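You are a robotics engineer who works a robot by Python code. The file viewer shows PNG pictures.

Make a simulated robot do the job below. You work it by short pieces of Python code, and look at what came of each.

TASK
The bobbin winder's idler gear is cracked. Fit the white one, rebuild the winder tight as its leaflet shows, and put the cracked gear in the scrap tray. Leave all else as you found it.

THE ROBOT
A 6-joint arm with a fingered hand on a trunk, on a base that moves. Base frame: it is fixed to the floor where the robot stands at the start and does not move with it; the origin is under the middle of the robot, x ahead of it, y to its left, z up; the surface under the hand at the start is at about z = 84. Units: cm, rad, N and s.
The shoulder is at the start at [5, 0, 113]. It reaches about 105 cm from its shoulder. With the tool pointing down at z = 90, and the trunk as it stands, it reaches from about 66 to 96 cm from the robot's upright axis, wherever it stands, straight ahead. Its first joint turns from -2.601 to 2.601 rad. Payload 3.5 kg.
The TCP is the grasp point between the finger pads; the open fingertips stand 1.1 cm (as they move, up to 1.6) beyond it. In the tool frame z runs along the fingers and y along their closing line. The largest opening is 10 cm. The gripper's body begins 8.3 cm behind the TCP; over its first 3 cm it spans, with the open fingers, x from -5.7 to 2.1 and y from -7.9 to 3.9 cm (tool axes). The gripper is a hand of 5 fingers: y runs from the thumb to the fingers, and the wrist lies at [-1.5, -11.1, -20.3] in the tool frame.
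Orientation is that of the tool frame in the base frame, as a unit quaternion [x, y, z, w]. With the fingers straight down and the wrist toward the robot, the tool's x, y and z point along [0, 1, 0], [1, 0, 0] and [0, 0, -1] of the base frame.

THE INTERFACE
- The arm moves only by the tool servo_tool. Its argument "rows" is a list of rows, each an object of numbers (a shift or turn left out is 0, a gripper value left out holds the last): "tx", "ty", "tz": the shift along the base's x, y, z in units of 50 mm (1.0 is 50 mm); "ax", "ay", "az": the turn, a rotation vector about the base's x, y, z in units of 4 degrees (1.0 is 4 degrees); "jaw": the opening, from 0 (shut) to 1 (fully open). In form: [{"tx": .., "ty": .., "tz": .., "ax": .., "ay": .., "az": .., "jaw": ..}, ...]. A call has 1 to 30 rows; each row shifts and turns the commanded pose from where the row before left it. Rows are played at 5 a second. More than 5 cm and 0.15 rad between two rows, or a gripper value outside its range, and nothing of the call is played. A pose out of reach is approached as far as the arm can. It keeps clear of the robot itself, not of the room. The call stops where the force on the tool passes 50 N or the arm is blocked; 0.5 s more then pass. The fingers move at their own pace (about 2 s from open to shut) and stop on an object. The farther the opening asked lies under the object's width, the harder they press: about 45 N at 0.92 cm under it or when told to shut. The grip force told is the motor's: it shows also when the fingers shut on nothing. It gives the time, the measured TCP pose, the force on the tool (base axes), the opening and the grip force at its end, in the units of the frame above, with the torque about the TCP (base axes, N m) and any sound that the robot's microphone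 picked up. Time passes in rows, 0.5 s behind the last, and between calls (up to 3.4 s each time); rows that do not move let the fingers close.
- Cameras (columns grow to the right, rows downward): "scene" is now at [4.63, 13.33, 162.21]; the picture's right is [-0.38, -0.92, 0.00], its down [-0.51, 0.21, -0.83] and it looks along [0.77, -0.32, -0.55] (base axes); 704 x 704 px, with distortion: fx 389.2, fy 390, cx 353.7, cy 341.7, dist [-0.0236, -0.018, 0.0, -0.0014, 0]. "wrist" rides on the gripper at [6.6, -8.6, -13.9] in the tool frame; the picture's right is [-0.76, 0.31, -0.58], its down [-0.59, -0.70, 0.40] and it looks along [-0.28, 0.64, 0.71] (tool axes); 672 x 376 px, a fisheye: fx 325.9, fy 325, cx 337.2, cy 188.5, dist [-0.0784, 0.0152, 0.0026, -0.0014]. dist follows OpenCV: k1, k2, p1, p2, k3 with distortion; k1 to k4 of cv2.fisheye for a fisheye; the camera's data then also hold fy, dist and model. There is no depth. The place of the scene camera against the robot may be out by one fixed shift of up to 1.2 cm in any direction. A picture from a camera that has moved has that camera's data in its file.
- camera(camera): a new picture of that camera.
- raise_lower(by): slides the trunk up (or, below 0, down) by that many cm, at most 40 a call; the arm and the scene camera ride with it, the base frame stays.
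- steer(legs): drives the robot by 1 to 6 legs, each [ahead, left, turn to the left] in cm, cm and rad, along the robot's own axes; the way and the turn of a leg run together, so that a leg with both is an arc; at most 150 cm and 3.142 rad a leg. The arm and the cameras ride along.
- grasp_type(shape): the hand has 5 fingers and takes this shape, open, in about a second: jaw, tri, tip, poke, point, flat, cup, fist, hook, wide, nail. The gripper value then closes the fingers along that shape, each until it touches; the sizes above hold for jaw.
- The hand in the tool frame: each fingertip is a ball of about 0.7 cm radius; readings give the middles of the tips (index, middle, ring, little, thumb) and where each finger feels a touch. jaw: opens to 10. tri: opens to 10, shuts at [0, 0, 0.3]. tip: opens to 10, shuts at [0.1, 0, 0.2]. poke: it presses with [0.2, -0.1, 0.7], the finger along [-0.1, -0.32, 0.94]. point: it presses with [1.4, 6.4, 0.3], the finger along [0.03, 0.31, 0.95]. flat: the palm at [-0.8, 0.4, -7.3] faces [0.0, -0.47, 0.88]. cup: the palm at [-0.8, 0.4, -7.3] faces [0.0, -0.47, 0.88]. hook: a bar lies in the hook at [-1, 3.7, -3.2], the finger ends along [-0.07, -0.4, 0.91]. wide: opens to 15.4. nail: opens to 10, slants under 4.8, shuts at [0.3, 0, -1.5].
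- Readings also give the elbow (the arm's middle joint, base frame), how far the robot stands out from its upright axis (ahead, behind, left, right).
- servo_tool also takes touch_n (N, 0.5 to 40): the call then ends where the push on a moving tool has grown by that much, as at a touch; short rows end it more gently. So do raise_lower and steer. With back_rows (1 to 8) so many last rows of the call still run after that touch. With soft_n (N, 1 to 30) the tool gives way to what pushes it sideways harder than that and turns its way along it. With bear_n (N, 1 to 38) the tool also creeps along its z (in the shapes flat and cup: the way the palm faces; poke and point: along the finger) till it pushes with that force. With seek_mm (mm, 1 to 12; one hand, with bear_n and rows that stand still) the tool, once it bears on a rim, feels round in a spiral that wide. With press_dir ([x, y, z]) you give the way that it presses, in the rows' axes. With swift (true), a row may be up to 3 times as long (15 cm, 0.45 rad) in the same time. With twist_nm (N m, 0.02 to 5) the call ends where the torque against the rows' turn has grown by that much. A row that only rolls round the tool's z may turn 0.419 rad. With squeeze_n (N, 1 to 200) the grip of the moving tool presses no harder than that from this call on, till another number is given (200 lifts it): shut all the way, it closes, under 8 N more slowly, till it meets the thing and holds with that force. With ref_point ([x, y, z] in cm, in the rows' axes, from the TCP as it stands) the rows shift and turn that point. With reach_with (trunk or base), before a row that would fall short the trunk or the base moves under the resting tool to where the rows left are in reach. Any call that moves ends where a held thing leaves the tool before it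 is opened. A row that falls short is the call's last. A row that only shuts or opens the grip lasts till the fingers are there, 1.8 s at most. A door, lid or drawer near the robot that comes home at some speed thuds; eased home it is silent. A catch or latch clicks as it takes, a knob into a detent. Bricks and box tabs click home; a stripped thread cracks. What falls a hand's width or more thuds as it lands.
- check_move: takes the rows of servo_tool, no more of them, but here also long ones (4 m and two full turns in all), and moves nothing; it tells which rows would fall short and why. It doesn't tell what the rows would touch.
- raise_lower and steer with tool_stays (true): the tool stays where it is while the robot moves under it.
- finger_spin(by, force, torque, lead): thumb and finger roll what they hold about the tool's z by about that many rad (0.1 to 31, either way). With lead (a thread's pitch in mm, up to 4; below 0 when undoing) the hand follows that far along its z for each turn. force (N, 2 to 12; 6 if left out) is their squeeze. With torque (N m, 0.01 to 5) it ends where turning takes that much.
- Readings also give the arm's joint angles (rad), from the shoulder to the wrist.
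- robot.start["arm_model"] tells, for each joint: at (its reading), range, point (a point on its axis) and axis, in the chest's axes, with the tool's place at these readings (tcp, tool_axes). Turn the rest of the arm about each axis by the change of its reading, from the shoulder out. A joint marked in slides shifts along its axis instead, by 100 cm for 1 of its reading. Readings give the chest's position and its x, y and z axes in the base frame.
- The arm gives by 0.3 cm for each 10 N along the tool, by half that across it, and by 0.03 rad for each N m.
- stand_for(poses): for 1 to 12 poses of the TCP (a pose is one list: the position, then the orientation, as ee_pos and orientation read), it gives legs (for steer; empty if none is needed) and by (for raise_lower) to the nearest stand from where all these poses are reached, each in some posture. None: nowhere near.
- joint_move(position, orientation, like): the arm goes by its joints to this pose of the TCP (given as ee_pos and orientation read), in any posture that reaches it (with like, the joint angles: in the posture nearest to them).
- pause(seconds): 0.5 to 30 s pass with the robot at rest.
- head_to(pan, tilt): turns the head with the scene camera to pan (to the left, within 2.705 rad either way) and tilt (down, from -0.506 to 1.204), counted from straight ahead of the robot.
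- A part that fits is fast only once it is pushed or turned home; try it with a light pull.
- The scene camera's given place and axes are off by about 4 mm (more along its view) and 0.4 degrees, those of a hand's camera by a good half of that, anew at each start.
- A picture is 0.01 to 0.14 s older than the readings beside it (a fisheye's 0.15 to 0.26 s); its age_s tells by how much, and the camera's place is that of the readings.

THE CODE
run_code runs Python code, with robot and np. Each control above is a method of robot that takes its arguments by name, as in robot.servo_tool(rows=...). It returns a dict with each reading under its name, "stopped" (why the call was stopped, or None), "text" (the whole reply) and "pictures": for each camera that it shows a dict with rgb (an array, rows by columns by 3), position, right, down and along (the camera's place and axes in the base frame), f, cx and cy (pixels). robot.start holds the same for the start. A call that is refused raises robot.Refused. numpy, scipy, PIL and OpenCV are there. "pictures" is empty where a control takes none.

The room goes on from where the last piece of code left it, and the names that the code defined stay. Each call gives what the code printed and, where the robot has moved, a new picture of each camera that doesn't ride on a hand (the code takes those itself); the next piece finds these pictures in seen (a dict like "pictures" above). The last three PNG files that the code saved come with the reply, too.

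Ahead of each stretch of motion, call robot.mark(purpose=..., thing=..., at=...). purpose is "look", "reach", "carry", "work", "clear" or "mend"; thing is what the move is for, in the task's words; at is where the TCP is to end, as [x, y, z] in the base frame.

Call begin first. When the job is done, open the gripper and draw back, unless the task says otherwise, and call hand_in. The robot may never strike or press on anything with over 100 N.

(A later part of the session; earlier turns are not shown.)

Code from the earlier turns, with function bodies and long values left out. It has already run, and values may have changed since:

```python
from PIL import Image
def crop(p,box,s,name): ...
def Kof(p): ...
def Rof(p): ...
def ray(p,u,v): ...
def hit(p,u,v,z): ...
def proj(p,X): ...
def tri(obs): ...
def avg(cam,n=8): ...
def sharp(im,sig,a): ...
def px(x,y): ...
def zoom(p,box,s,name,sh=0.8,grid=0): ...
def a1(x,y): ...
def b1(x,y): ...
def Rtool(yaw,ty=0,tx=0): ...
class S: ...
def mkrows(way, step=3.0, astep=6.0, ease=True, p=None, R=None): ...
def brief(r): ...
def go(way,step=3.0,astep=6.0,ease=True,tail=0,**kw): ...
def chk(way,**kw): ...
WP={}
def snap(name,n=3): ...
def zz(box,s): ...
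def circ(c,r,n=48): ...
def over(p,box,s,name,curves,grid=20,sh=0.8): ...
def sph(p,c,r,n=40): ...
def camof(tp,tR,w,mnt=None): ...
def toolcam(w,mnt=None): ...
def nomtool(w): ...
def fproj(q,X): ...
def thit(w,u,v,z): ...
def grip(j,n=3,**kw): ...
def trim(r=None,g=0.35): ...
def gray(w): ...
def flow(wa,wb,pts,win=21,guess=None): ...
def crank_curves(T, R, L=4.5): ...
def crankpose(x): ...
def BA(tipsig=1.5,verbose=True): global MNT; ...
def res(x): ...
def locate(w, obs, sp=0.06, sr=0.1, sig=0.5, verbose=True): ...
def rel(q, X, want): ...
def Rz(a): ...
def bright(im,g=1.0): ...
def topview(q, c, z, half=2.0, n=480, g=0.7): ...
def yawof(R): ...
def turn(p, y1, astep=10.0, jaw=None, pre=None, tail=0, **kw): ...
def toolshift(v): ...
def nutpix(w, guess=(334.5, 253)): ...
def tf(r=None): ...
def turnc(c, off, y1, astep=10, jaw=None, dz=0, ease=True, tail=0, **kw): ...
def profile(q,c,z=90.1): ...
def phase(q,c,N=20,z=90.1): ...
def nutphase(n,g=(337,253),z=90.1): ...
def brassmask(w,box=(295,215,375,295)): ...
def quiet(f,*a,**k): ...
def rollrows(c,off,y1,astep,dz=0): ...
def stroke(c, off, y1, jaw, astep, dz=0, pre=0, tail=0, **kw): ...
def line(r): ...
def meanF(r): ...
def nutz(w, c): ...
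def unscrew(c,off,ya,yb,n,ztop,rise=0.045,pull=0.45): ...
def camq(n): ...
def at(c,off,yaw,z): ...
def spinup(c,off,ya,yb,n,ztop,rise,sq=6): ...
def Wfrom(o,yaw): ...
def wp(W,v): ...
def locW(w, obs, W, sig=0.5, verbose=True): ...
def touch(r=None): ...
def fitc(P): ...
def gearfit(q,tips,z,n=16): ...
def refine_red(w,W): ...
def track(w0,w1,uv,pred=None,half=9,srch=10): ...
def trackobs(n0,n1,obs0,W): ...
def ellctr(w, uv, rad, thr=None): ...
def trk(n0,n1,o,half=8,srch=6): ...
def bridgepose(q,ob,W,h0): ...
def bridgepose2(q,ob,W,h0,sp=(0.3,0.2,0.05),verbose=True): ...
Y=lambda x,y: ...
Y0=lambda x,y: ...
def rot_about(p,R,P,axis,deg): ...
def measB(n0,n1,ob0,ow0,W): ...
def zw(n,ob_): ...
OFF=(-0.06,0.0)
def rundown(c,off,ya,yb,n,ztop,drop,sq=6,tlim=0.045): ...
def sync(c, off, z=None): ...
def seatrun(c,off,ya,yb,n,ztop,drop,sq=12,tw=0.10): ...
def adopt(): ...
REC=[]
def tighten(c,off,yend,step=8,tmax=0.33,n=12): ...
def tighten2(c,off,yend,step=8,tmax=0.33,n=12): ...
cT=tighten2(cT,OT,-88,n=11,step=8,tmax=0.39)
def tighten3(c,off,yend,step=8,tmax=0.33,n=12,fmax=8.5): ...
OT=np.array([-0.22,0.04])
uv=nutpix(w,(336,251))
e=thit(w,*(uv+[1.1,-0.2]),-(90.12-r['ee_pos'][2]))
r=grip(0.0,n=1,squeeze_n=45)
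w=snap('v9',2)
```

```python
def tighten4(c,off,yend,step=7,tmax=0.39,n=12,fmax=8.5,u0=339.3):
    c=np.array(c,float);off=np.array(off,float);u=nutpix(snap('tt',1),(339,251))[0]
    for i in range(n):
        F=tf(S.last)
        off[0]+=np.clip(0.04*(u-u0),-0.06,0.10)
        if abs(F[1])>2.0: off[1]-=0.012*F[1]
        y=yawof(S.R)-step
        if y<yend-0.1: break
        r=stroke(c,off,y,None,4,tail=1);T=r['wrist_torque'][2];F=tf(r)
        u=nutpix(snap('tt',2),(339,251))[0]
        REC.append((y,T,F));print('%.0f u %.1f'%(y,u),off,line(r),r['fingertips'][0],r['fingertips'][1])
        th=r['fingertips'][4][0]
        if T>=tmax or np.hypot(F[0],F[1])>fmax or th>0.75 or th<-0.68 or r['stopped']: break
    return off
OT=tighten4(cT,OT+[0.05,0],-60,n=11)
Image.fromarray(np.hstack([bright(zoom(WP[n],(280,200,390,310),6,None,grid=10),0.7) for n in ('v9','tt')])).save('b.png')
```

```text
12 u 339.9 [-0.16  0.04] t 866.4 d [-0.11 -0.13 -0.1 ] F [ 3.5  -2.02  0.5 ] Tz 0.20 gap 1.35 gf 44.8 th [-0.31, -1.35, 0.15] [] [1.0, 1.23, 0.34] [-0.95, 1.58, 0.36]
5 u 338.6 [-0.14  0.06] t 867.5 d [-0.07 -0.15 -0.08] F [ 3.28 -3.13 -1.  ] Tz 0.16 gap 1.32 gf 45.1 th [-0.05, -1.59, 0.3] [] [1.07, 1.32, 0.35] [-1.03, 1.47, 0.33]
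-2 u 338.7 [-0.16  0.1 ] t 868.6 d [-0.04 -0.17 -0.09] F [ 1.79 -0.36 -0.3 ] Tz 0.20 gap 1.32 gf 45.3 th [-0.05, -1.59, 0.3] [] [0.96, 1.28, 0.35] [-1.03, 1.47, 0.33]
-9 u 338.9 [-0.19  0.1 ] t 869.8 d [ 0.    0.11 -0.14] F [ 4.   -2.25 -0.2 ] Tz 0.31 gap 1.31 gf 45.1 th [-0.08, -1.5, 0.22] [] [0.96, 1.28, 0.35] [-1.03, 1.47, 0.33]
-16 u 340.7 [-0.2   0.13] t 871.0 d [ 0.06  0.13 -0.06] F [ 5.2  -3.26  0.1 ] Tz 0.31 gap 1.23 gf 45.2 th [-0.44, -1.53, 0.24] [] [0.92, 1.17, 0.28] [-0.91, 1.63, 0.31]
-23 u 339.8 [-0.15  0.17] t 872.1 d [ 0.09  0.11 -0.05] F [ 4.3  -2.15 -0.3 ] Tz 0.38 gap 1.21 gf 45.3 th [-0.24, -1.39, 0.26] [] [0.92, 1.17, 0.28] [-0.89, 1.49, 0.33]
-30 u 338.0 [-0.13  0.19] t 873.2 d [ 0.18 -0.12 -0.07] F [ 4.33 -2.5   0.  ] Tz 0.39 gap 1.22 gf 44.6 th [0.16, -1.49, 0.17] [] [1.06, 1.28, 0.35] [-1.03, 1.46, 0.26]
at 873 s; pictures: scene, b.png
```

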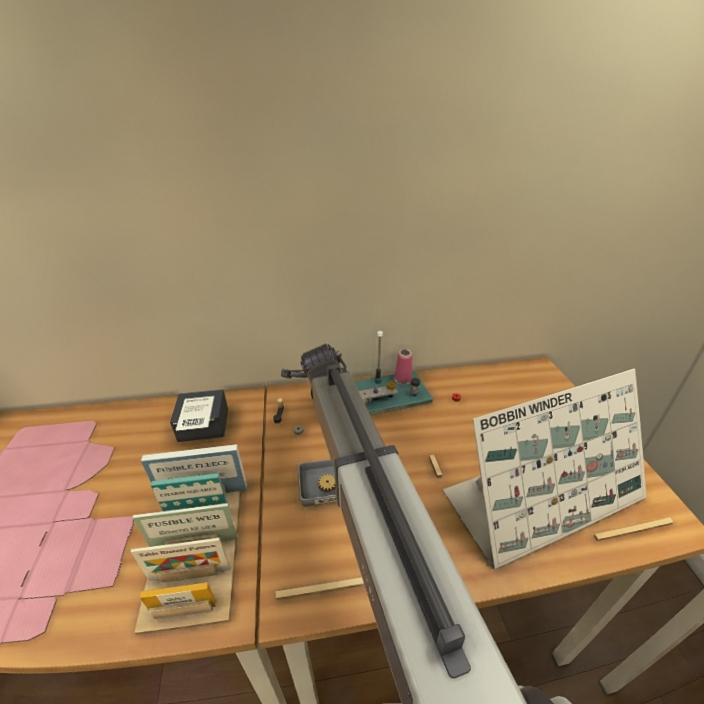

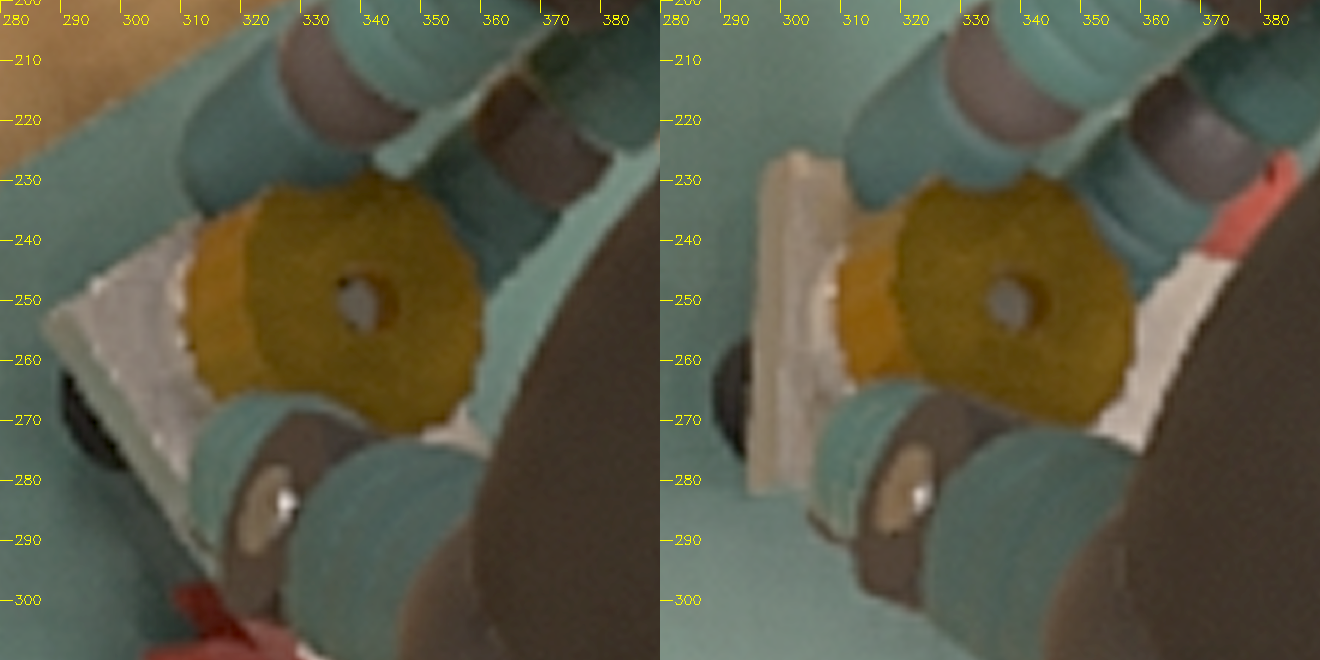

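```python
robot.mark(purpose="clear",thing="left thumb nut",at=[84.3,-27.5,92.8])
r=grip(0.40,n=0,squeeze_n=45)
cb=np.array([80.98,-19.65])
pb,Rb=at(cb,OFF,-12,85.32)
r=go([(S.p+[0,0,2.4],None,None),(np.array([84.3,-27.3,92.8]),Rtool(-26),None)],step=2.2,ease=False)
robot.mark(purpose="reach",thing="bobbin",at=pb.tolist())
r=go([(pb+[0.3,-1.0,5.5],Rtool(-14),None),(pb+[0,0,3.0],Rb,None)],step=2.6,tail=3)
w=snap('x0',4)
Image.fromarray(bright(zoom(w,(0,0,672,376),2,None,grid=50),0.8)).save('a.png')
Image.fromarray(bright(zoom(w,(260,210,360,310),8,None,grid=10),0.8)).save('b.png')
for n in [k for k in WP if k.startswith('bob')]:
    w_=WP[n];print(n,w_['cp'],round(yawof(w_['cR']),1),w_['read']['ee_pos'],w_['read']['finger_gap'])
```

```text
t 875.3 pos [85.06, -28.94, 89.74] d [ 0.18 -0.15 -0.04] drot [0.26 0.02 0.67] F [-0.6, -0.4, 0.6] T [0.03, -0.03, 0.03] gap 3.97 gf 0.1 stop None
   > mean force: [0.06, 1.1, -0.18]
   > joints allow a turn about the tool's z of: [1.396, -1.92]
[[0.94, 2.72, 0.44], [-0.91, 2.65, 0.42], [-2.42, -1.64, -4.27], [-3.32, -1.6, -5.07], [0.01, -2.79, 0.24]]
t 876.2 pos [84.37, -27.45, 92.77] d [ 0.07 -0.15 -0.03] drot [-0.41  0.01 -0.15] F [0.3, 0.5, 0.2] T [-0.03, -0.02, 0.01] gap 3.94 gf 0.1 stop None
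   > joints allow a turn about the tool's z of: [1.571, -2.094]
t 878.0 pos [81.04, -19.81, 88.3] d [ 0.05 -0.22 -0.02] drot [ 0.09  0.07 -0.18] F [1.2, -0.2, -0.9] T [-0.02, 0.0, 0.0] gap 3.94 gf 0.1 stop None
   > mean force: [-0.08, 0.21, -0.05]
   > joints allow a turn about the tool's z of: [2.094, -2.269]
bob0 [ 83.62 -43.11  89.96] -8.8 [83.61, -43.1, 89.97] 3.35
bob1 [ 83.62 -43.11  89.96] -8.8 [83.61, -43.1, 89.99] 1.79
bob2 [ 83.67 -43.15  91.87] -8.8 [83.66, -43.1, 91.31] 0.02
bob3 [ 83.69 -43.15  91.22] -8.8 [83.63, -43.2, 91.16] 3.91
bob4 [ 83.67 -43.15  89.79] -8.8 [83.72, -43.13, 89.81] 3.9
bob5 [ 83.67 -43.15  89.79] -8.8 [83.72, -43.14, 89.83] 1.94
bob6 [ 83.67 -43.15  90.19] -8.8 [83.67, -43.15, 90.21] 1.83
bob7 [ 83.67 -43.15  92.19] -8.8 [83.68, -43.11, 92.16] 1.8
bob8 [ 81.05 -19.59  84.27] -8.8 [81.05, -19.75, 85.22] 2.14
bob9 [ 81.04 -19.62  85.22] -8.6 [81.01, -19.7, 85.23] 3.98
at 878 s; pictures: scene, a.png, b.png
```

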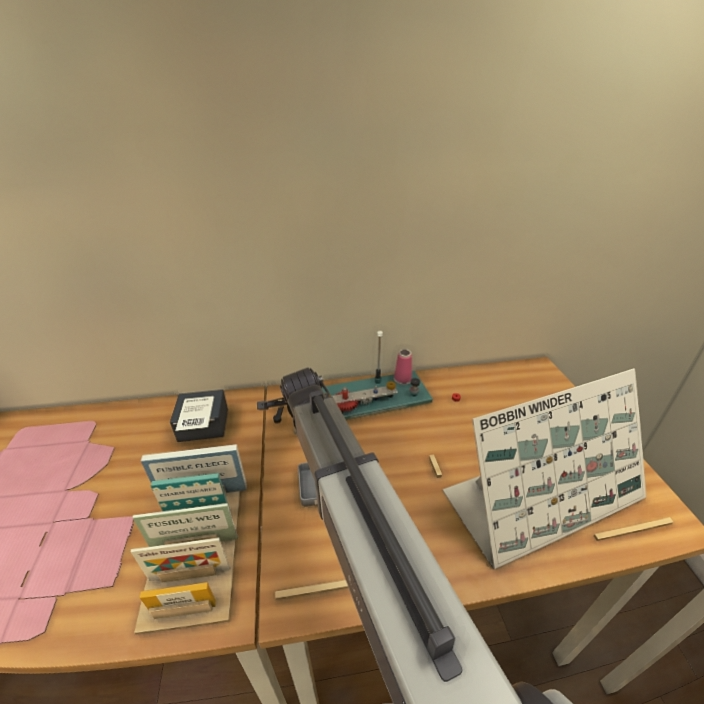

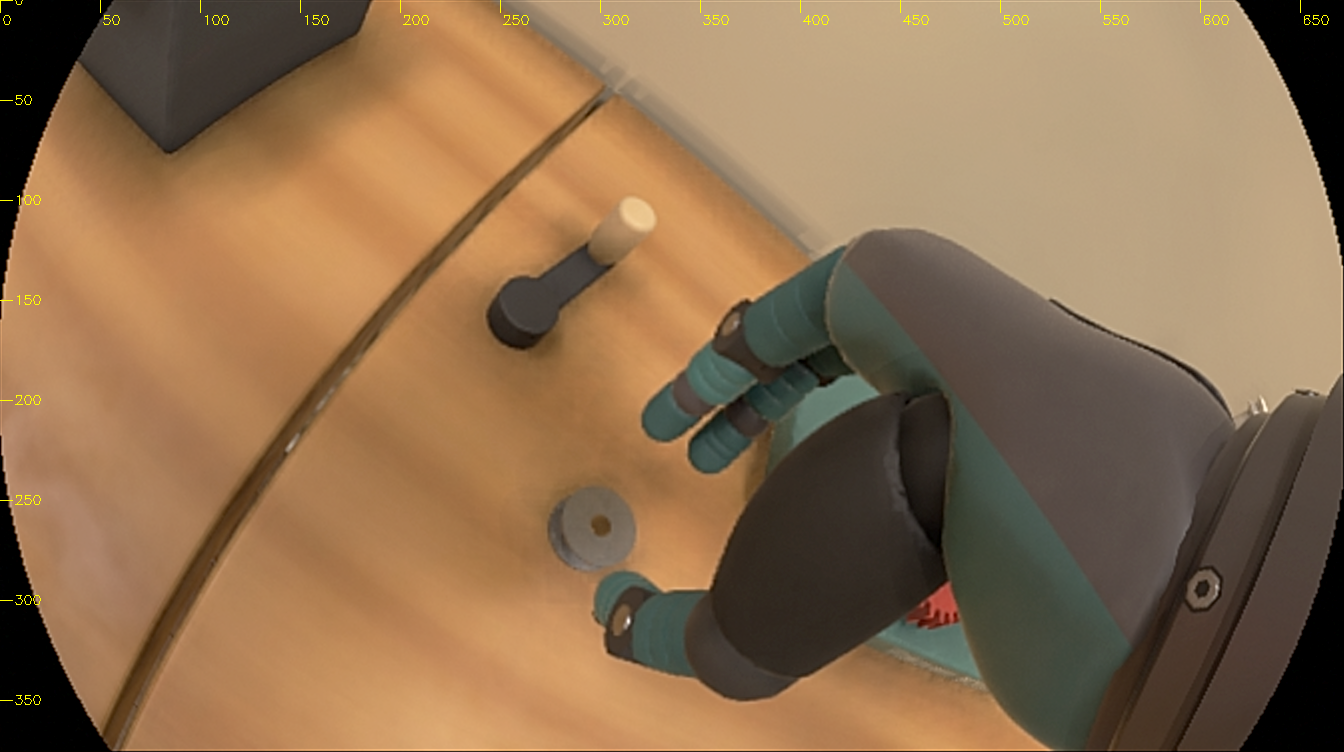

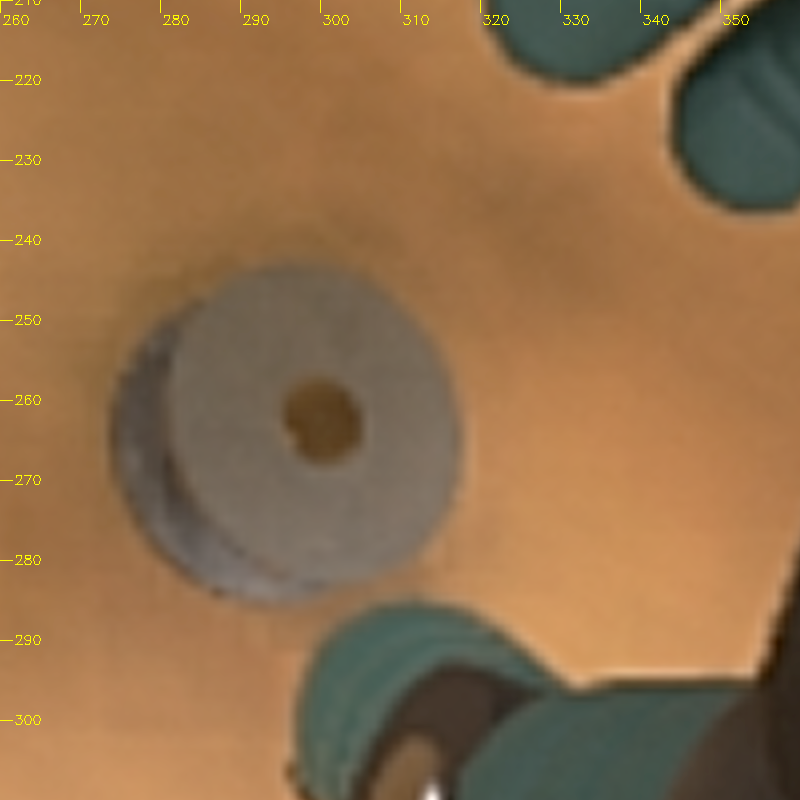

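```python
q=camq('x0');c=hit(q,300.3,262.7,85.15)[:2];print(c,q['tp'],'hub',hit(q,264,151.7,85.3),'knob',hit(q,318.5,107.3,87.6))
X=np.array([c[0],c[1],85.15]);sh=rel(q,X,(-0.08,-0.05,0.1));print(sh)
pb=S.p+sh;pb[2]=85.28
r=go([(pb+[0,0,1.2],None,None)],step=1.0,ease=False)
r=go([(pb,None,None)],step=0.35,ease=False,tail=2,touch_n=2.0)
if r['stopped']: S.p[2]=r['ee_pos'][2]+0.02
w=snap('x1',2)
a=bright(zoom(w,(280,200,390,310),6,None,grid=10),0.7)
r=grip(0.0,n=2,squeeze_n=8)
w=snap('x2',3)
Image.fromarray(np.hstack([a,bright(zoom(w,(280,200,390,310),6,None,grid=10),0.7)])).save('a.png')
```

```text
[ 81.13 -19.53] [ 81.04 -19.72  88.31] hub [ 87.27 -15.18  85.3 ] knob [ 91.21 -17.16  87.6 ]
[ 0.15  0.26 -3.06]
t 878.8 pos [81.12, -19.6, 86.33] d [-0.02 -0.27 -0.15] drot [ 0.09  0.07 -0.18] F [-0.3, 1.0, -0.6] T [0.03, -0.01, 0.0] gap 3.94 gf 0.1 stop None
   > joints allow a turn about the tool's z of: [2.094, -2.269]
t 880.2 pos [81.15, -19.48, 85.11] d [ 0.01 -0.15 -0.17] drot [ 0.09  0.07 -0.18] F [-0.3, -1.0, 0.1] T [-0.02, 0.01, -0.01] gap 3.94 gf 0.0 stop None
   > mean force: [0.25, -0.26, -0.02]
   > joints allow a turn about the tool's z of: [2.094, -2.269]
t 882.3 pos [81.15, -19.48, 85.11] d [ 0.01 -0.15 -0.17] drot [ 0.09  0.07 -0.18] F [0.0, -0.6, -0.2] T [-0.02, 0.01, 0.01] gap 1.61 gf 8.6 stop None
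   > mean force: [0.2, -0.12, 0.08]
   > touch: [[0.48, 0.78, 0.29], [-0.77, 1.0, 0.42], -, -, [-0.06, -1.34, 0.3]]
   > joints allow a turn about the tool's z of: [2.094, -2.269]
[[0.84, 1.25, 0.28], [-1.01, 1.51, 0.37], [-2.31, -1.86, -5.16], [-3.06, -1.71, -5.97], [0.01, -1.81, 0.3]]
at 882 s; pictures: scene, a.png
```

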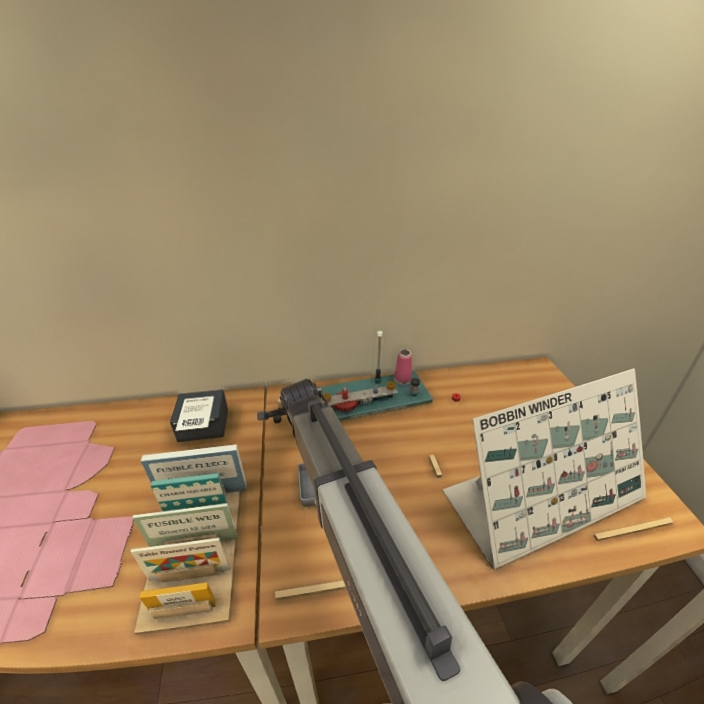

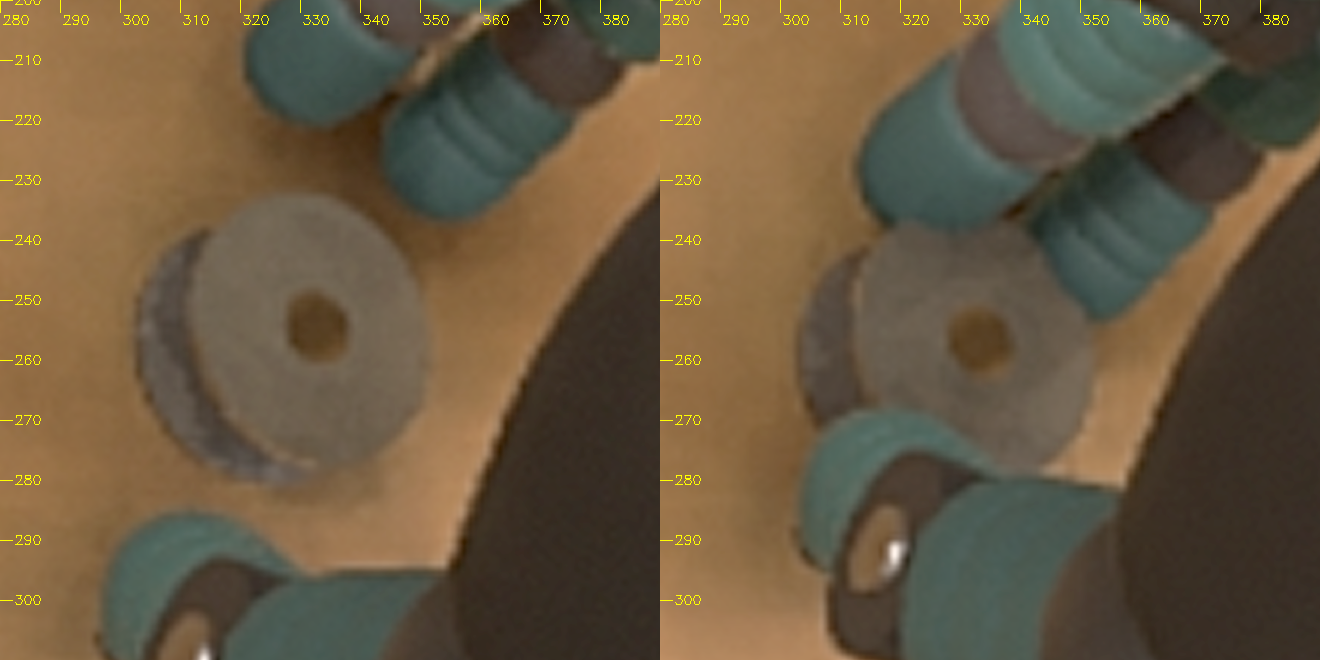

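```python
sp=wp(Wfrom((83.68,-39.8),-7.05),[0,-3.25,0])[:2]
offb=thit(w,333.3,256.7,0.08);print(offb)
ps,Rs_=at(sp,offb[:2],-12,92.05)
robot.mark(purpose="carry",thing="bobbin",at=[ps[0],ps[1],90.0])
r=go([(S.p+[-0.2,0,3.0],None,None),(np.array([79.3,-25.0,92.3]),None,None),(np.array([79.0,-37.5,92.8]),None,None),(ps+[-1.2,0.6,0.6],None,None),(ps,Rs_,None)],step=3.0,tail=3)
w=snap('x3',4)
Image.fromarray(bright(zoom(w,(0,0,672,376),2,None,grid=50),0.8)).save('a.png')
Image.fromarray(bright(zoom(w,(230,190,380,310),8,None,grid=10),0.8)).save('b.png')
```

```text
[-0.2  -0.13  0.08]
t 886.3 pos [83.54, -43.0, 91.87] d [ 0.09 -0.14 -0.18] drot [-0.39  0.12 -0.18] F [-0.1, -0.5, 0.7] T [0.0, 0.03, -0.01] gap 1.57 gf 8.2 stop None
   > mean force: [-0.11, -0.13, -0.24]
   > touch: [[0.51, 0.8, 0.3], [-0.72, 0.96, 0.41], -, -, [-0.11, -1.33, 0.29]]
   > joints allow a turn about the tool's z of: [1.745, -1.396]
at 886 s; pictures: scene, a.png, b.png
```

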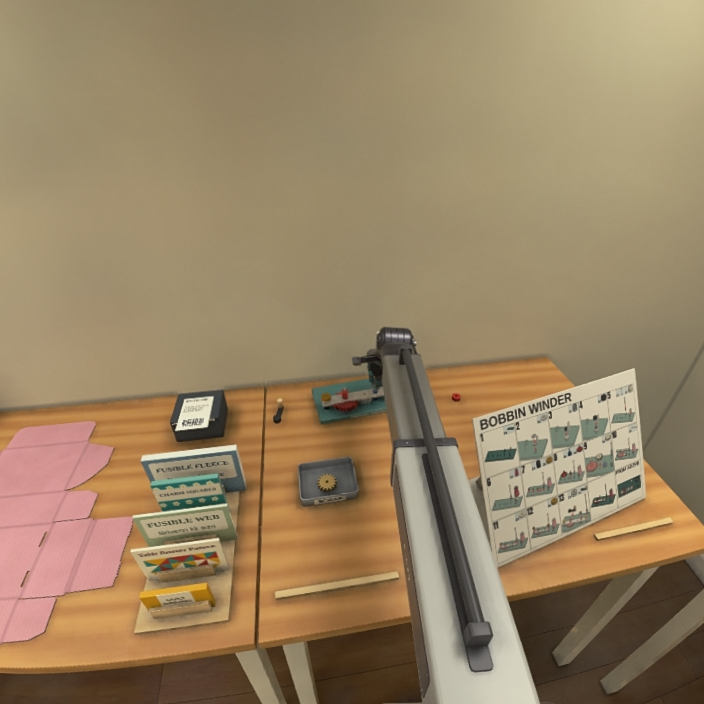

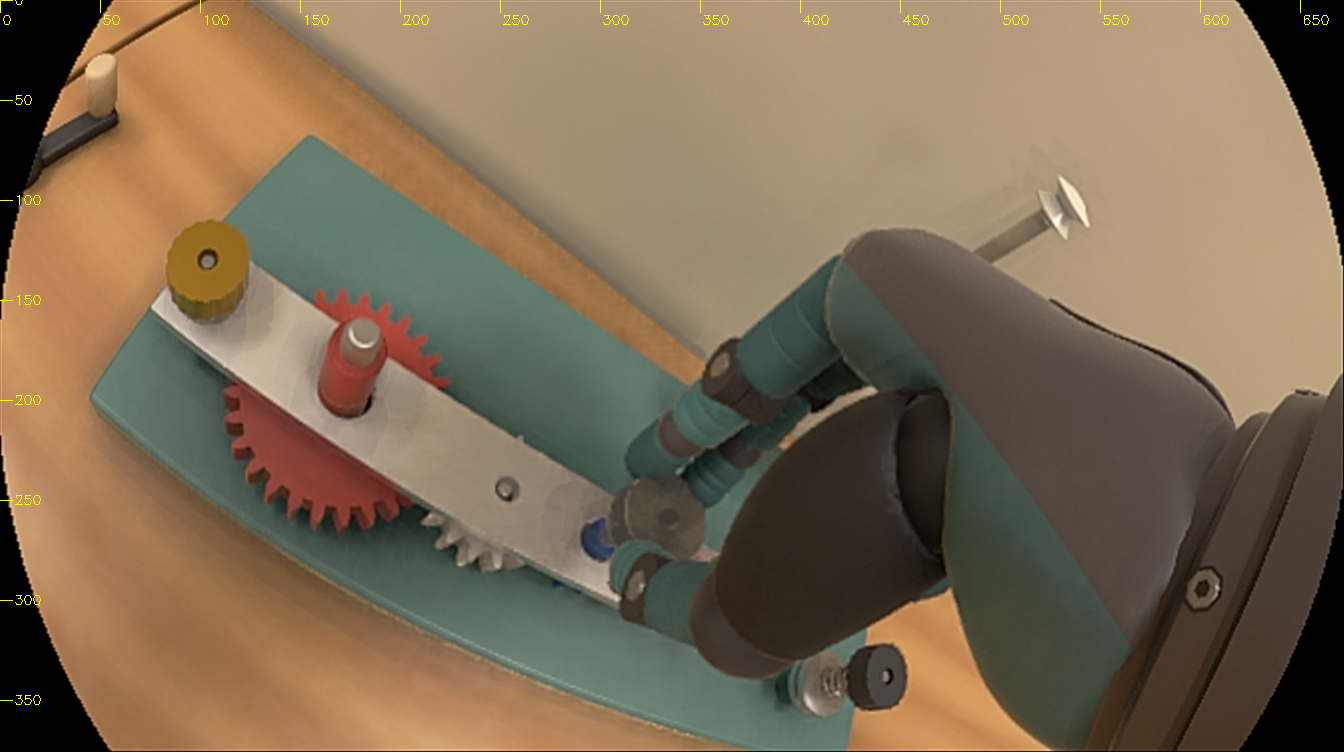

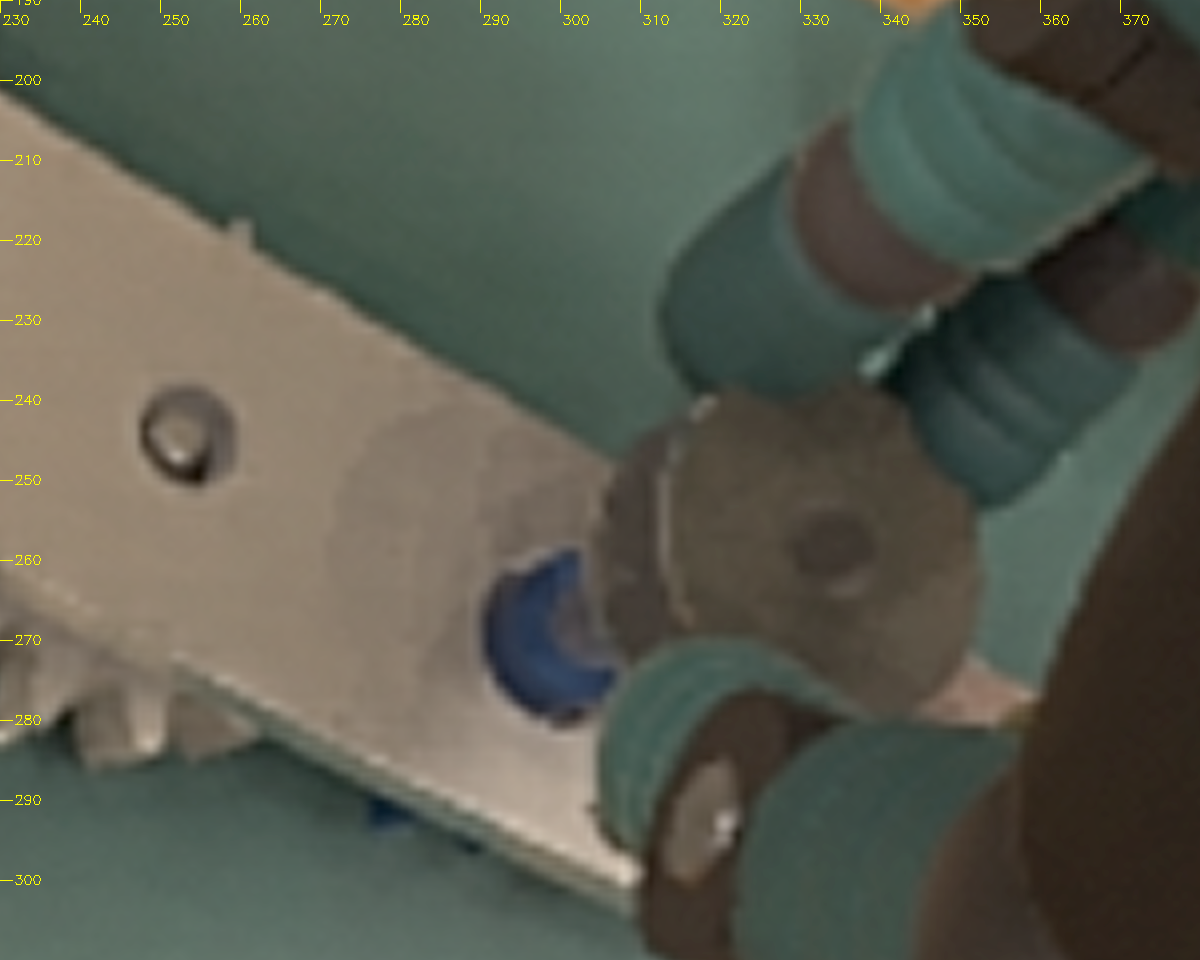

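```python
X,res=tri([(camq('x0'),300.3,262.7),(camq('x1'),332.9,254.6),(camq('u0'),250.3,149.9),(camq('u3'),207.5,157.2),(camq('br21'),66.4,129.2)]);print(X,res,camq('x2')['tp'])
obsB={'stud':(103.8,130.6),'rshaft':(182,166.8),'hole':(252.6,244.2),'BL':(155.2,67.2),'FL':(45,198.5),'ten':(443.5,338)}
q,Wb=locW(w,obsB,Wfrom((83.68,-39.8),-7.05));sp=wp(Wb,[0,-3.25,0])[:2]
print(q['tp'],[hit(q,334.3,258.3,q['tp'][2]+dz)[:2]-sp for dz in (-0.2,-0.1,0.0,0.1)])
Image.fromarray(bright(over(q,(280,225,370,295),11,None,[circ([sp[0],sp[1],88.9],0.6,24),circ([sp[0],sp[1],88.9],0.29,12),circ([sp[0],sp[1],q['tp'][2]-0.05],1.27),circ([sp[0],sp[1],q['tp'][2]-0.05],0.33,12),circ([sp[0],sp[1],q['tp'][2]-1.05],1.27)],grid=10),0.7)).save('a.png')
```

```text
[ 81.17 -19.58  85.08] [array([ 0.3 , -0.04]), array([ 0.68, -0.37]), array([-1.1, -0.4]), array([-1.29, -0.36]), array([ 1.27, -0.26])] [ 81.17 -19.4   85.21]
winder [ 83.7  -39.68] yaw -6.92 dz -0.02 [-0.09  0.09] res [ 0.31  0.22 -0.07 -0.83 -0.3   0.58 -0.04  0.36  0.01  0.02  0.18 -0.15]
[ 83.55 -42.92  91.96] [array([ 0.06, -0.34]), array([ 0.01, -0.27]), array([-0.03, -0.21]), array([-0.08, -0.15])]
at 886 s; pictures: a.png
```

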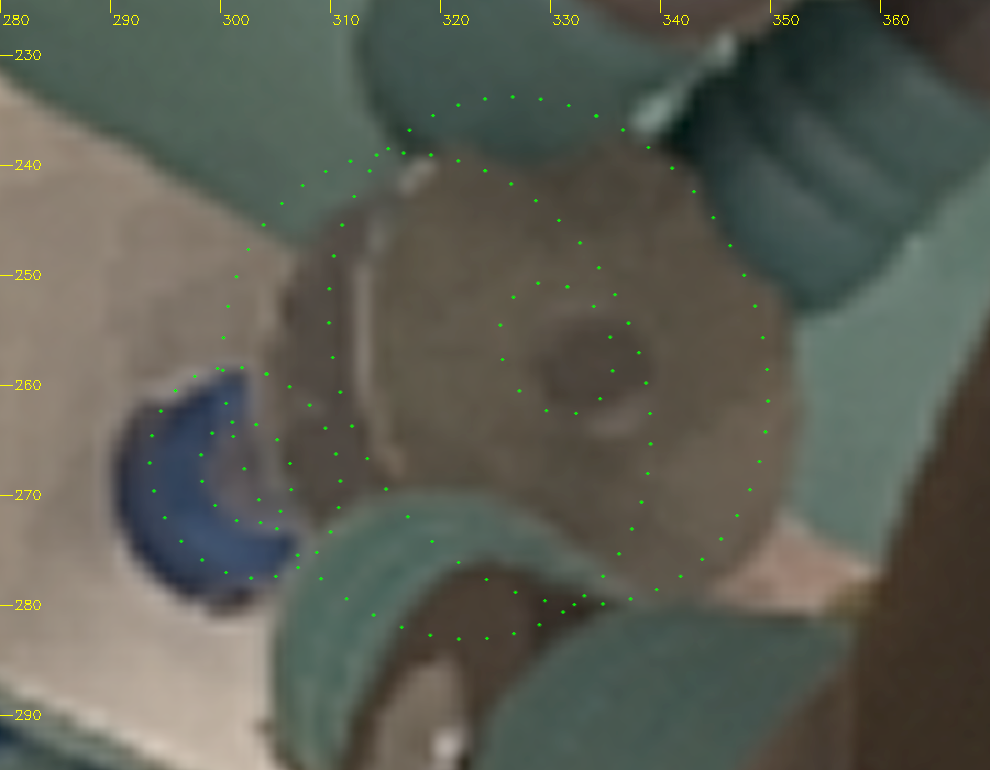

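```python
p1=S.p+[-0.01,0.29,-0.08]
r=go([(p1,None,None)],step=0.13,ease=False,tail=3,touch_n=2.0)
w=snap('x4',4)
o=trackobs('x3','x4',obsB,Wb);q,Wb=locW(w,o,Wfrom((83.68,-39.8),-7.05));sp=wp(Wb,[0,-3.25,0])[:2]
bore,mx=track(WP['x3'],w,(334.3,258.3),half=14,srch=4);print(bore,mx)
eB=hit(q,*bore,q['tp'][2]-0.1)[:2]-sp;print(q['tp'],eB)
```

```text
t 887.6 pos [83.53, -42.62, 91.95] d [ 0.09 -0.05 -0.02] drot [-0.39  0.12 -0.18] F [0.1, 0.6, -0.6] T [-0.01, -0.01, -0.01] gap 1.57 gf 7.7 stop None
   > mean force: [-0.01, -0.1, -0.11]
   > touch: [[0.48, 0.81, 0.28], [-0.73, 0.95, 0.44], -, -, [-0.1, -1.37, 0.21]]
   > joints allow a turn about the tool's z of: [1.745, -1.396]
winder [ 83.62 -39.72] yaw -6.99 dz -0.01 [-0.1  0.1] res [ 0.33  0.13 -0.1  -0.79 -0.26  0.63 -0.17  0.43  0.07 -0.01  0.27 -0.12]
(334.3, 258.3) 0.9905910491943359
[ 83.5  -42.63  91.97] [0.05 0.07]
at 888 s; pictures: scene
```

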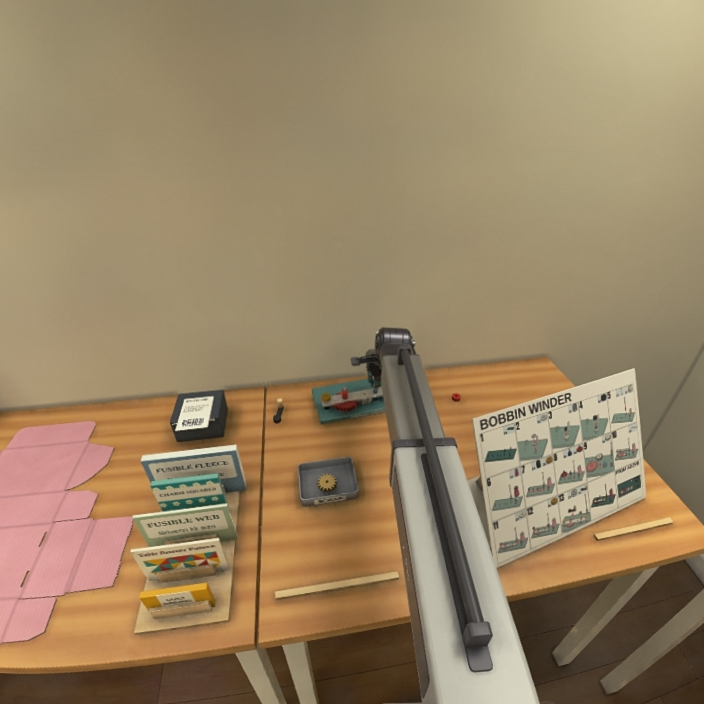

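```python
p1=S.p+[-0.05,-0.10,0]
r=go([(p1+[0,0,-0.1],None,None),(np.array([p1[0],p1[1],89.9]),None,None)],step=0.13,ease=False,tail=2,touch_n=2.2)
w=snap('x5',4);w['free']=False
print(r['fingertips'])
Image.fromarray(np.hstack([bright(zoom(WP['x4'],(270,200,380,310),6,None,grid=10),0.7),bright(zoom(w,(270,200,380,310),6,None,grid=10),0.7)])).save('b.png')
```

```text
t 891.8 pos [83.47, -42.87, 90.21] d [ 0.08 -0.2   0.31] drot [-0.39  0.12 -0.18] F [0.0, 0.0, 1.0] T [-0.02, 0.01, -0.02] gap 1.75 gf 6.5 stop stopped in row 18: the force on the tool changed by as much as was asked; the commanded pose now lies on the row's line, as far along as the tool got
   > touch: [[0.55, 0.94, 0.22], [-0.72, 1.02, 0.44], -, -, [0.0, -1.22, 0.27]]
   > joints allow a turn about the tool's z of: [1.745, -1.396]
   > heard: snap
   > stopped in row 18: the force on the tool changed by as much as was asked; the commanded pose now lies on the row's line, as far along as the tool got
[[0.74, 1.28, 0.23], [-0.92, 1.56, 0.46], [-2.32, -1.93, -5.44], [-3.13, -1.69, -6.15], [-0.01, -1.76, 0.25]]
at 892 s; pictures: scene, b.png
```

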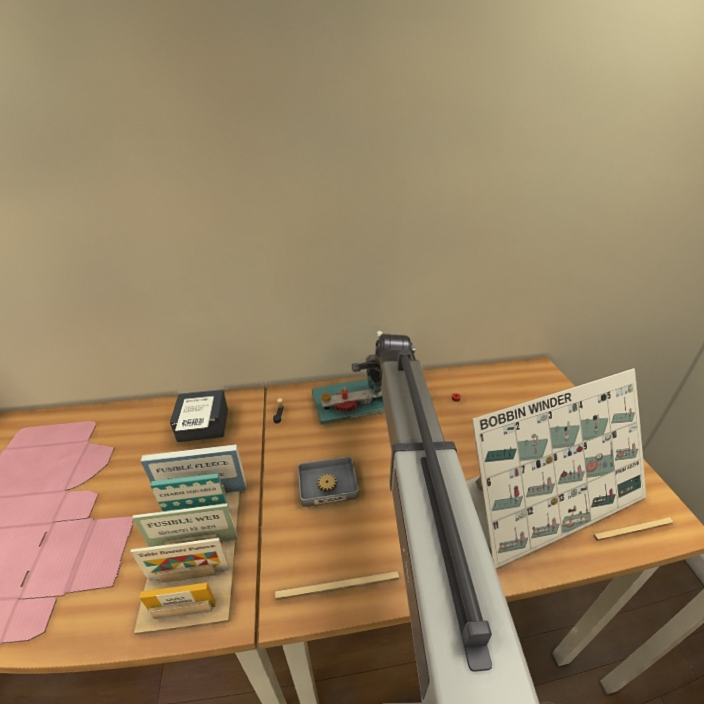

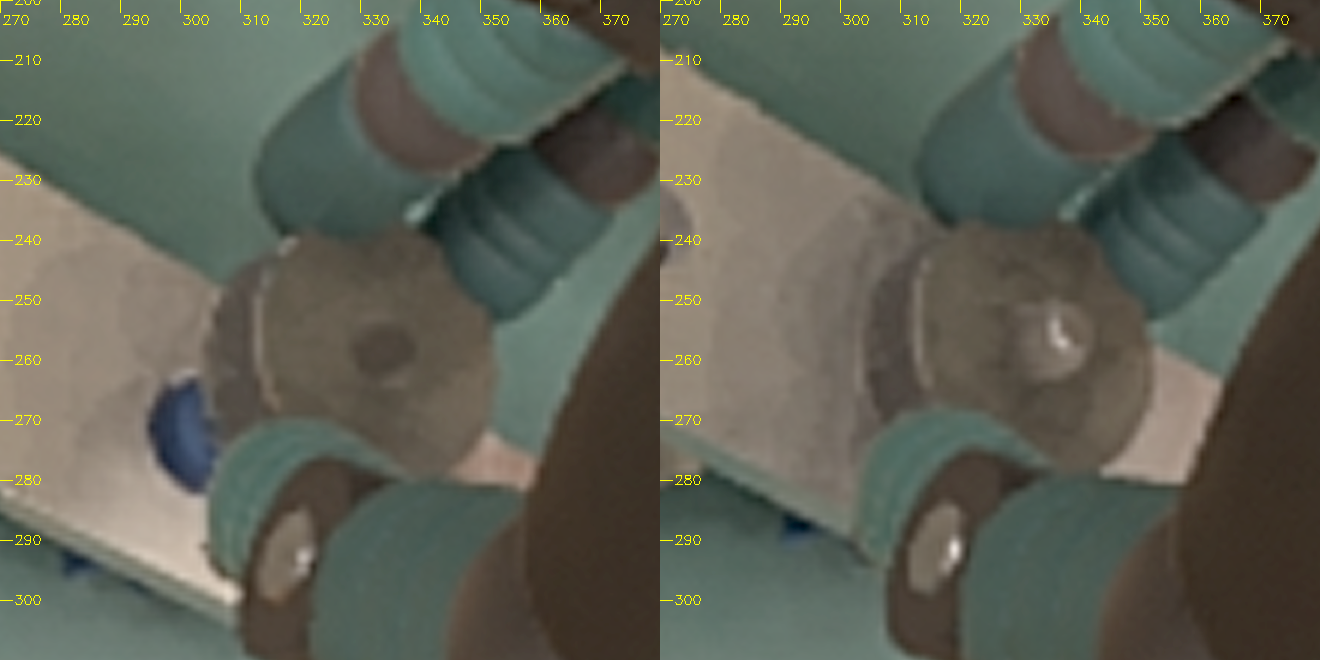

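```python
S.p=np.array([S.p[0]+0.03,S.p[1]-0.08,90.2])
robot.mark(purpose="work",thing="bobbin",at=[S.p[0],S.p[1],89.9])
r=go([(S.p+[0,0,-0.35],None,None)],step=0.09,ease=False,tail=3,squeeze_n=12);print(meanF(r))
w=snap('x6',3);w['free']=False
r=go([(S.p+[0,0,0.52],None,None)],step=0.13,ease=False,tail=3);print(meanF(r))
w=snap('x7',3);w['free']=False
Image.fromarray(np.hstack([bright(zoom(WP[n],(290,215,380,305),4,None,grid=10),0.7) for n in ('bob4','x5','x6','x7')])).save('b.png')
```

```text
t 893.3 pos [83.56, -42.92, 90.18] d [ 0.14 -0.17  0.33] drot [-0.32  0.03 -0.18] F [-0.5, -0.1, 5.9] T [-0.04, -0.04, 0.02] gap 1.78 gf 12.4 stop None
   > mean force: [0.16, 0.12, 6.39]
   > touch: [[0.49, 0.97, 0.31], [-0.75, 1.13, 0.36], -, -, [0.02, -1.14, 0.25]]
   > joints allow a turn about the tool's z of: [1.745, -1.396]
[0.16 0.12 6.39]
t 894.8 pos [83.38, -42.83, 90.19] d [-0.04 -0.08 -0.18] drot [-0.39  0.12 -0.18] F [0.4, -0.4, -0.6] T [-0.02, -0.01, 0.0] gap 1.73 gf 12.0 stop None
   > mean force: [-0.28, -0.09, -0.07]
   > touch: [[0.54, 0.87, 0.25], [-0.76, 1.13, 0.4], -, -, [0.0, -1.21, 0.3]]
   > joints allow a turn about the tool's z of: [1.745, -1.396]
[-0.28 -0.09 -0.07]
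at 895 s; pictures: scene, b.png
```

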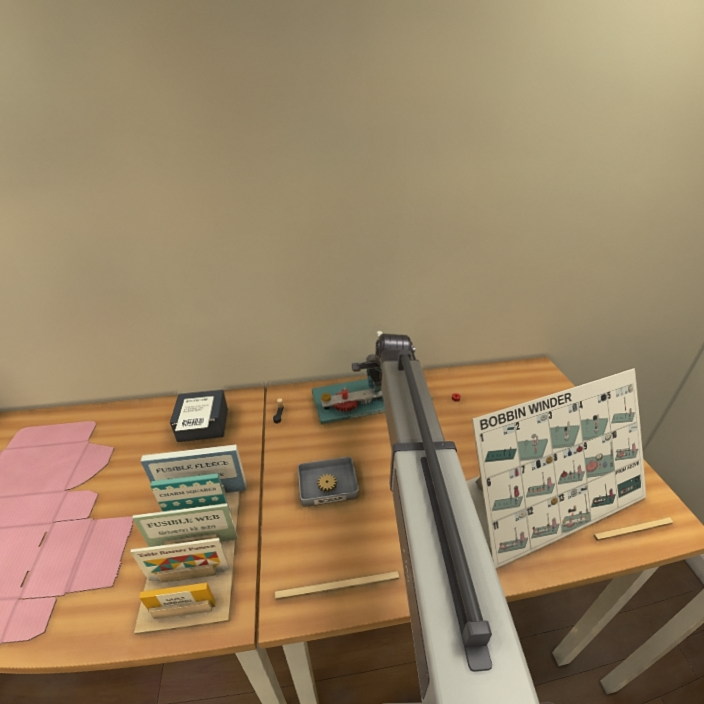

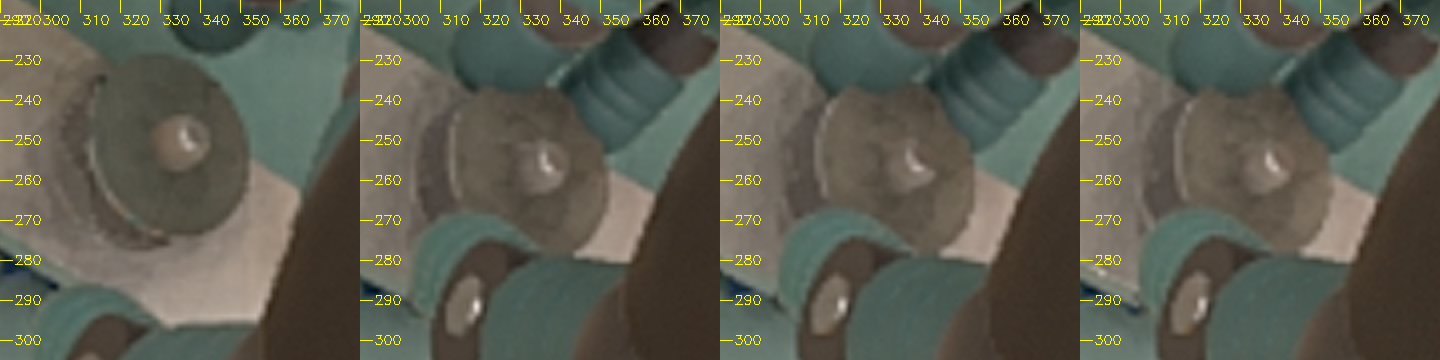

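```python
r=go([(S.p+[0,0,0.17],None,None)],step=0.09,ease=False,tail=3);f=meanF(r)
w=snap('x8',3);w['free']=False
a=np.hstack([bright(zoom(WP[n],(290,215,380,305),4,None,grid=10),0.7) for n in ('bob4','x7','x8')])
Image.fromarray(a).save('b.png')
for n in [k for k in WP if k.startswith('cr')]:
    w_=WP[n];print(n,w_['cp'],round(yawof(w_['cR']),1),w_['read']['ee_pos'],w_['read']['finger_gap'],w_['read'].get('shape'))
```

```text
t 895.9 pos [83.46, -42.78, 90.3] d [ 0.04 -0.03 -0.24] drot [-0.23  0.11 -0.34] F [-0.7, 0.6, -1.7] T [-0.02, 0.01, 0.03] gap 1.7 gf 12.4 stop None
   > mean force: [0.32, 0.21, -1.87]
   > touch: [[0.44, 0.9, 0.33], [-0.83, 1.07, 0.45], -, -, [-0.06, -1.19, 0.29]]
   > joints allow a turn about the tool's z of: [1.745, -1.396]
cr0 [ 84.9  -34.21  92.23] -9.8 [85.1, -34.2, 92.17] 3.98 tip
cr1 [ 84.97 -34.2   92.21] -9.8 [85.13, -34.22, 92.16] 1.45 tip
cr2 [ 84.97 -34.2   92.66] -9.8 [85.01, -34.06, 92.43] 1.39 tip
cr3 [ 85.   -34.12  92.96] -9.8 [84.98, -34.07, 92.63] 1.31 tip
cr4 [ 85.05 -34.04  93.18] -9.8 [85.03, -34.03, 93.1] 0.01 tip
cr5 [ 90.44 -38.27  86.83] -32.2 [90.64, -38.06, 87.56] 2.53 tip
cr6 [ 90.49 -38.47  86.88] -32.2 [90.33, -38.48, 86.78] 1.68 tip
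cr7 [ 90.38 -38.48  86.88] -32.2 [90.35, -38.51, 86.8] 1.93 tip
cr8 [ 90.44 -38.47  93.93] -32.1 [90.56, -38.45, 94.02] 1.98 tip
cr9 [ 91.02 -17.51  88.66] -62.0 [91.05, -17.52, 88.78] 2.0 tip
cr10 [ 91.  -17.5  86.5] -62.0 [91.03, -17.43, 86.54] 1.94 tip
cr11 [ 91.   -17.5   85.95] -62.0 [91.06, -17.47, 86.56] 1.9 tip
at 896 s; pictures: scene, b.png
```

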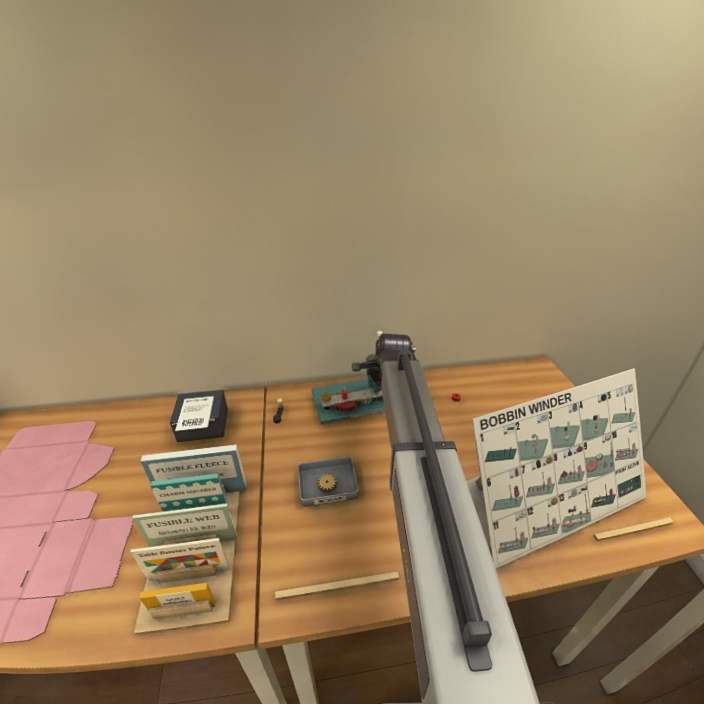

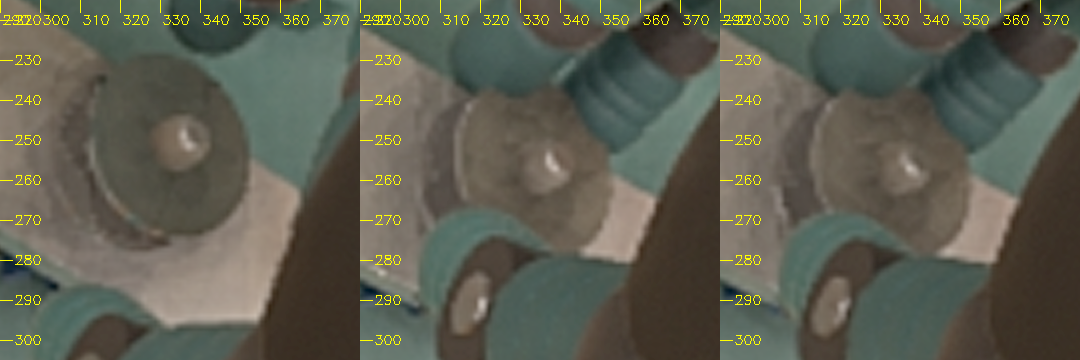

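```python
robot.mark(purpose="clear",thing="bobbin",at=[83.2,-41.5,94.0])
r=robot.servo_tool(rows=[dict(tz=-0.04),dict(jaw=0.38)]);S.p=S.p+[0,0,-0.2];S.jaw=0.38;S.last=r;brief(r)
ch=np.array([87.2,-15.28])
RC=Rtool(80,-5)
pc=np.array([ch[0],ch[1],85.0])-RC@np.array([-0.1,-0.08,0.33])
way=[(S.p+[0,0,2.6],None,None),(np.array([83.3,-39.0,95.0]),Rtool(-2,-1),None),(np.array([86.0,-21.0,94.5]),Rtool(62,-5),0.36),(pc+[-0.1,-0.8,6.0],Rtool(77,-5),None),(pc+[0,0,3.6],RC,None)]
chk(way+[(pc,RC,None)],step=3.0,astep=7)
print(pc)
```

```text
t 897.8 pos [83.53, -42.72, 90.23] d [ 0.11  0.03 -0.11] drot [-0.22  0.27 -0.18] F [0.0, -0.2, -0.7] T [0.03, 0.03, -0.02] gap 3.94 gf 0.0 stop None
   > joints allow a turn about the tool's z of: [1.745, -1.396]
every row is in reach
fingertips at the last pose, as now bent (base frame): [[86.7, -12.5, 84.7], [88.5, -12.8, 84.9], [88.7, -17.2, 89.7], [89.6, -17.2, 90.7], [86.6, -17.9, 84.9]]
[ 87.09 -15.18  85.32]
at 898 s; pictures: scene
```

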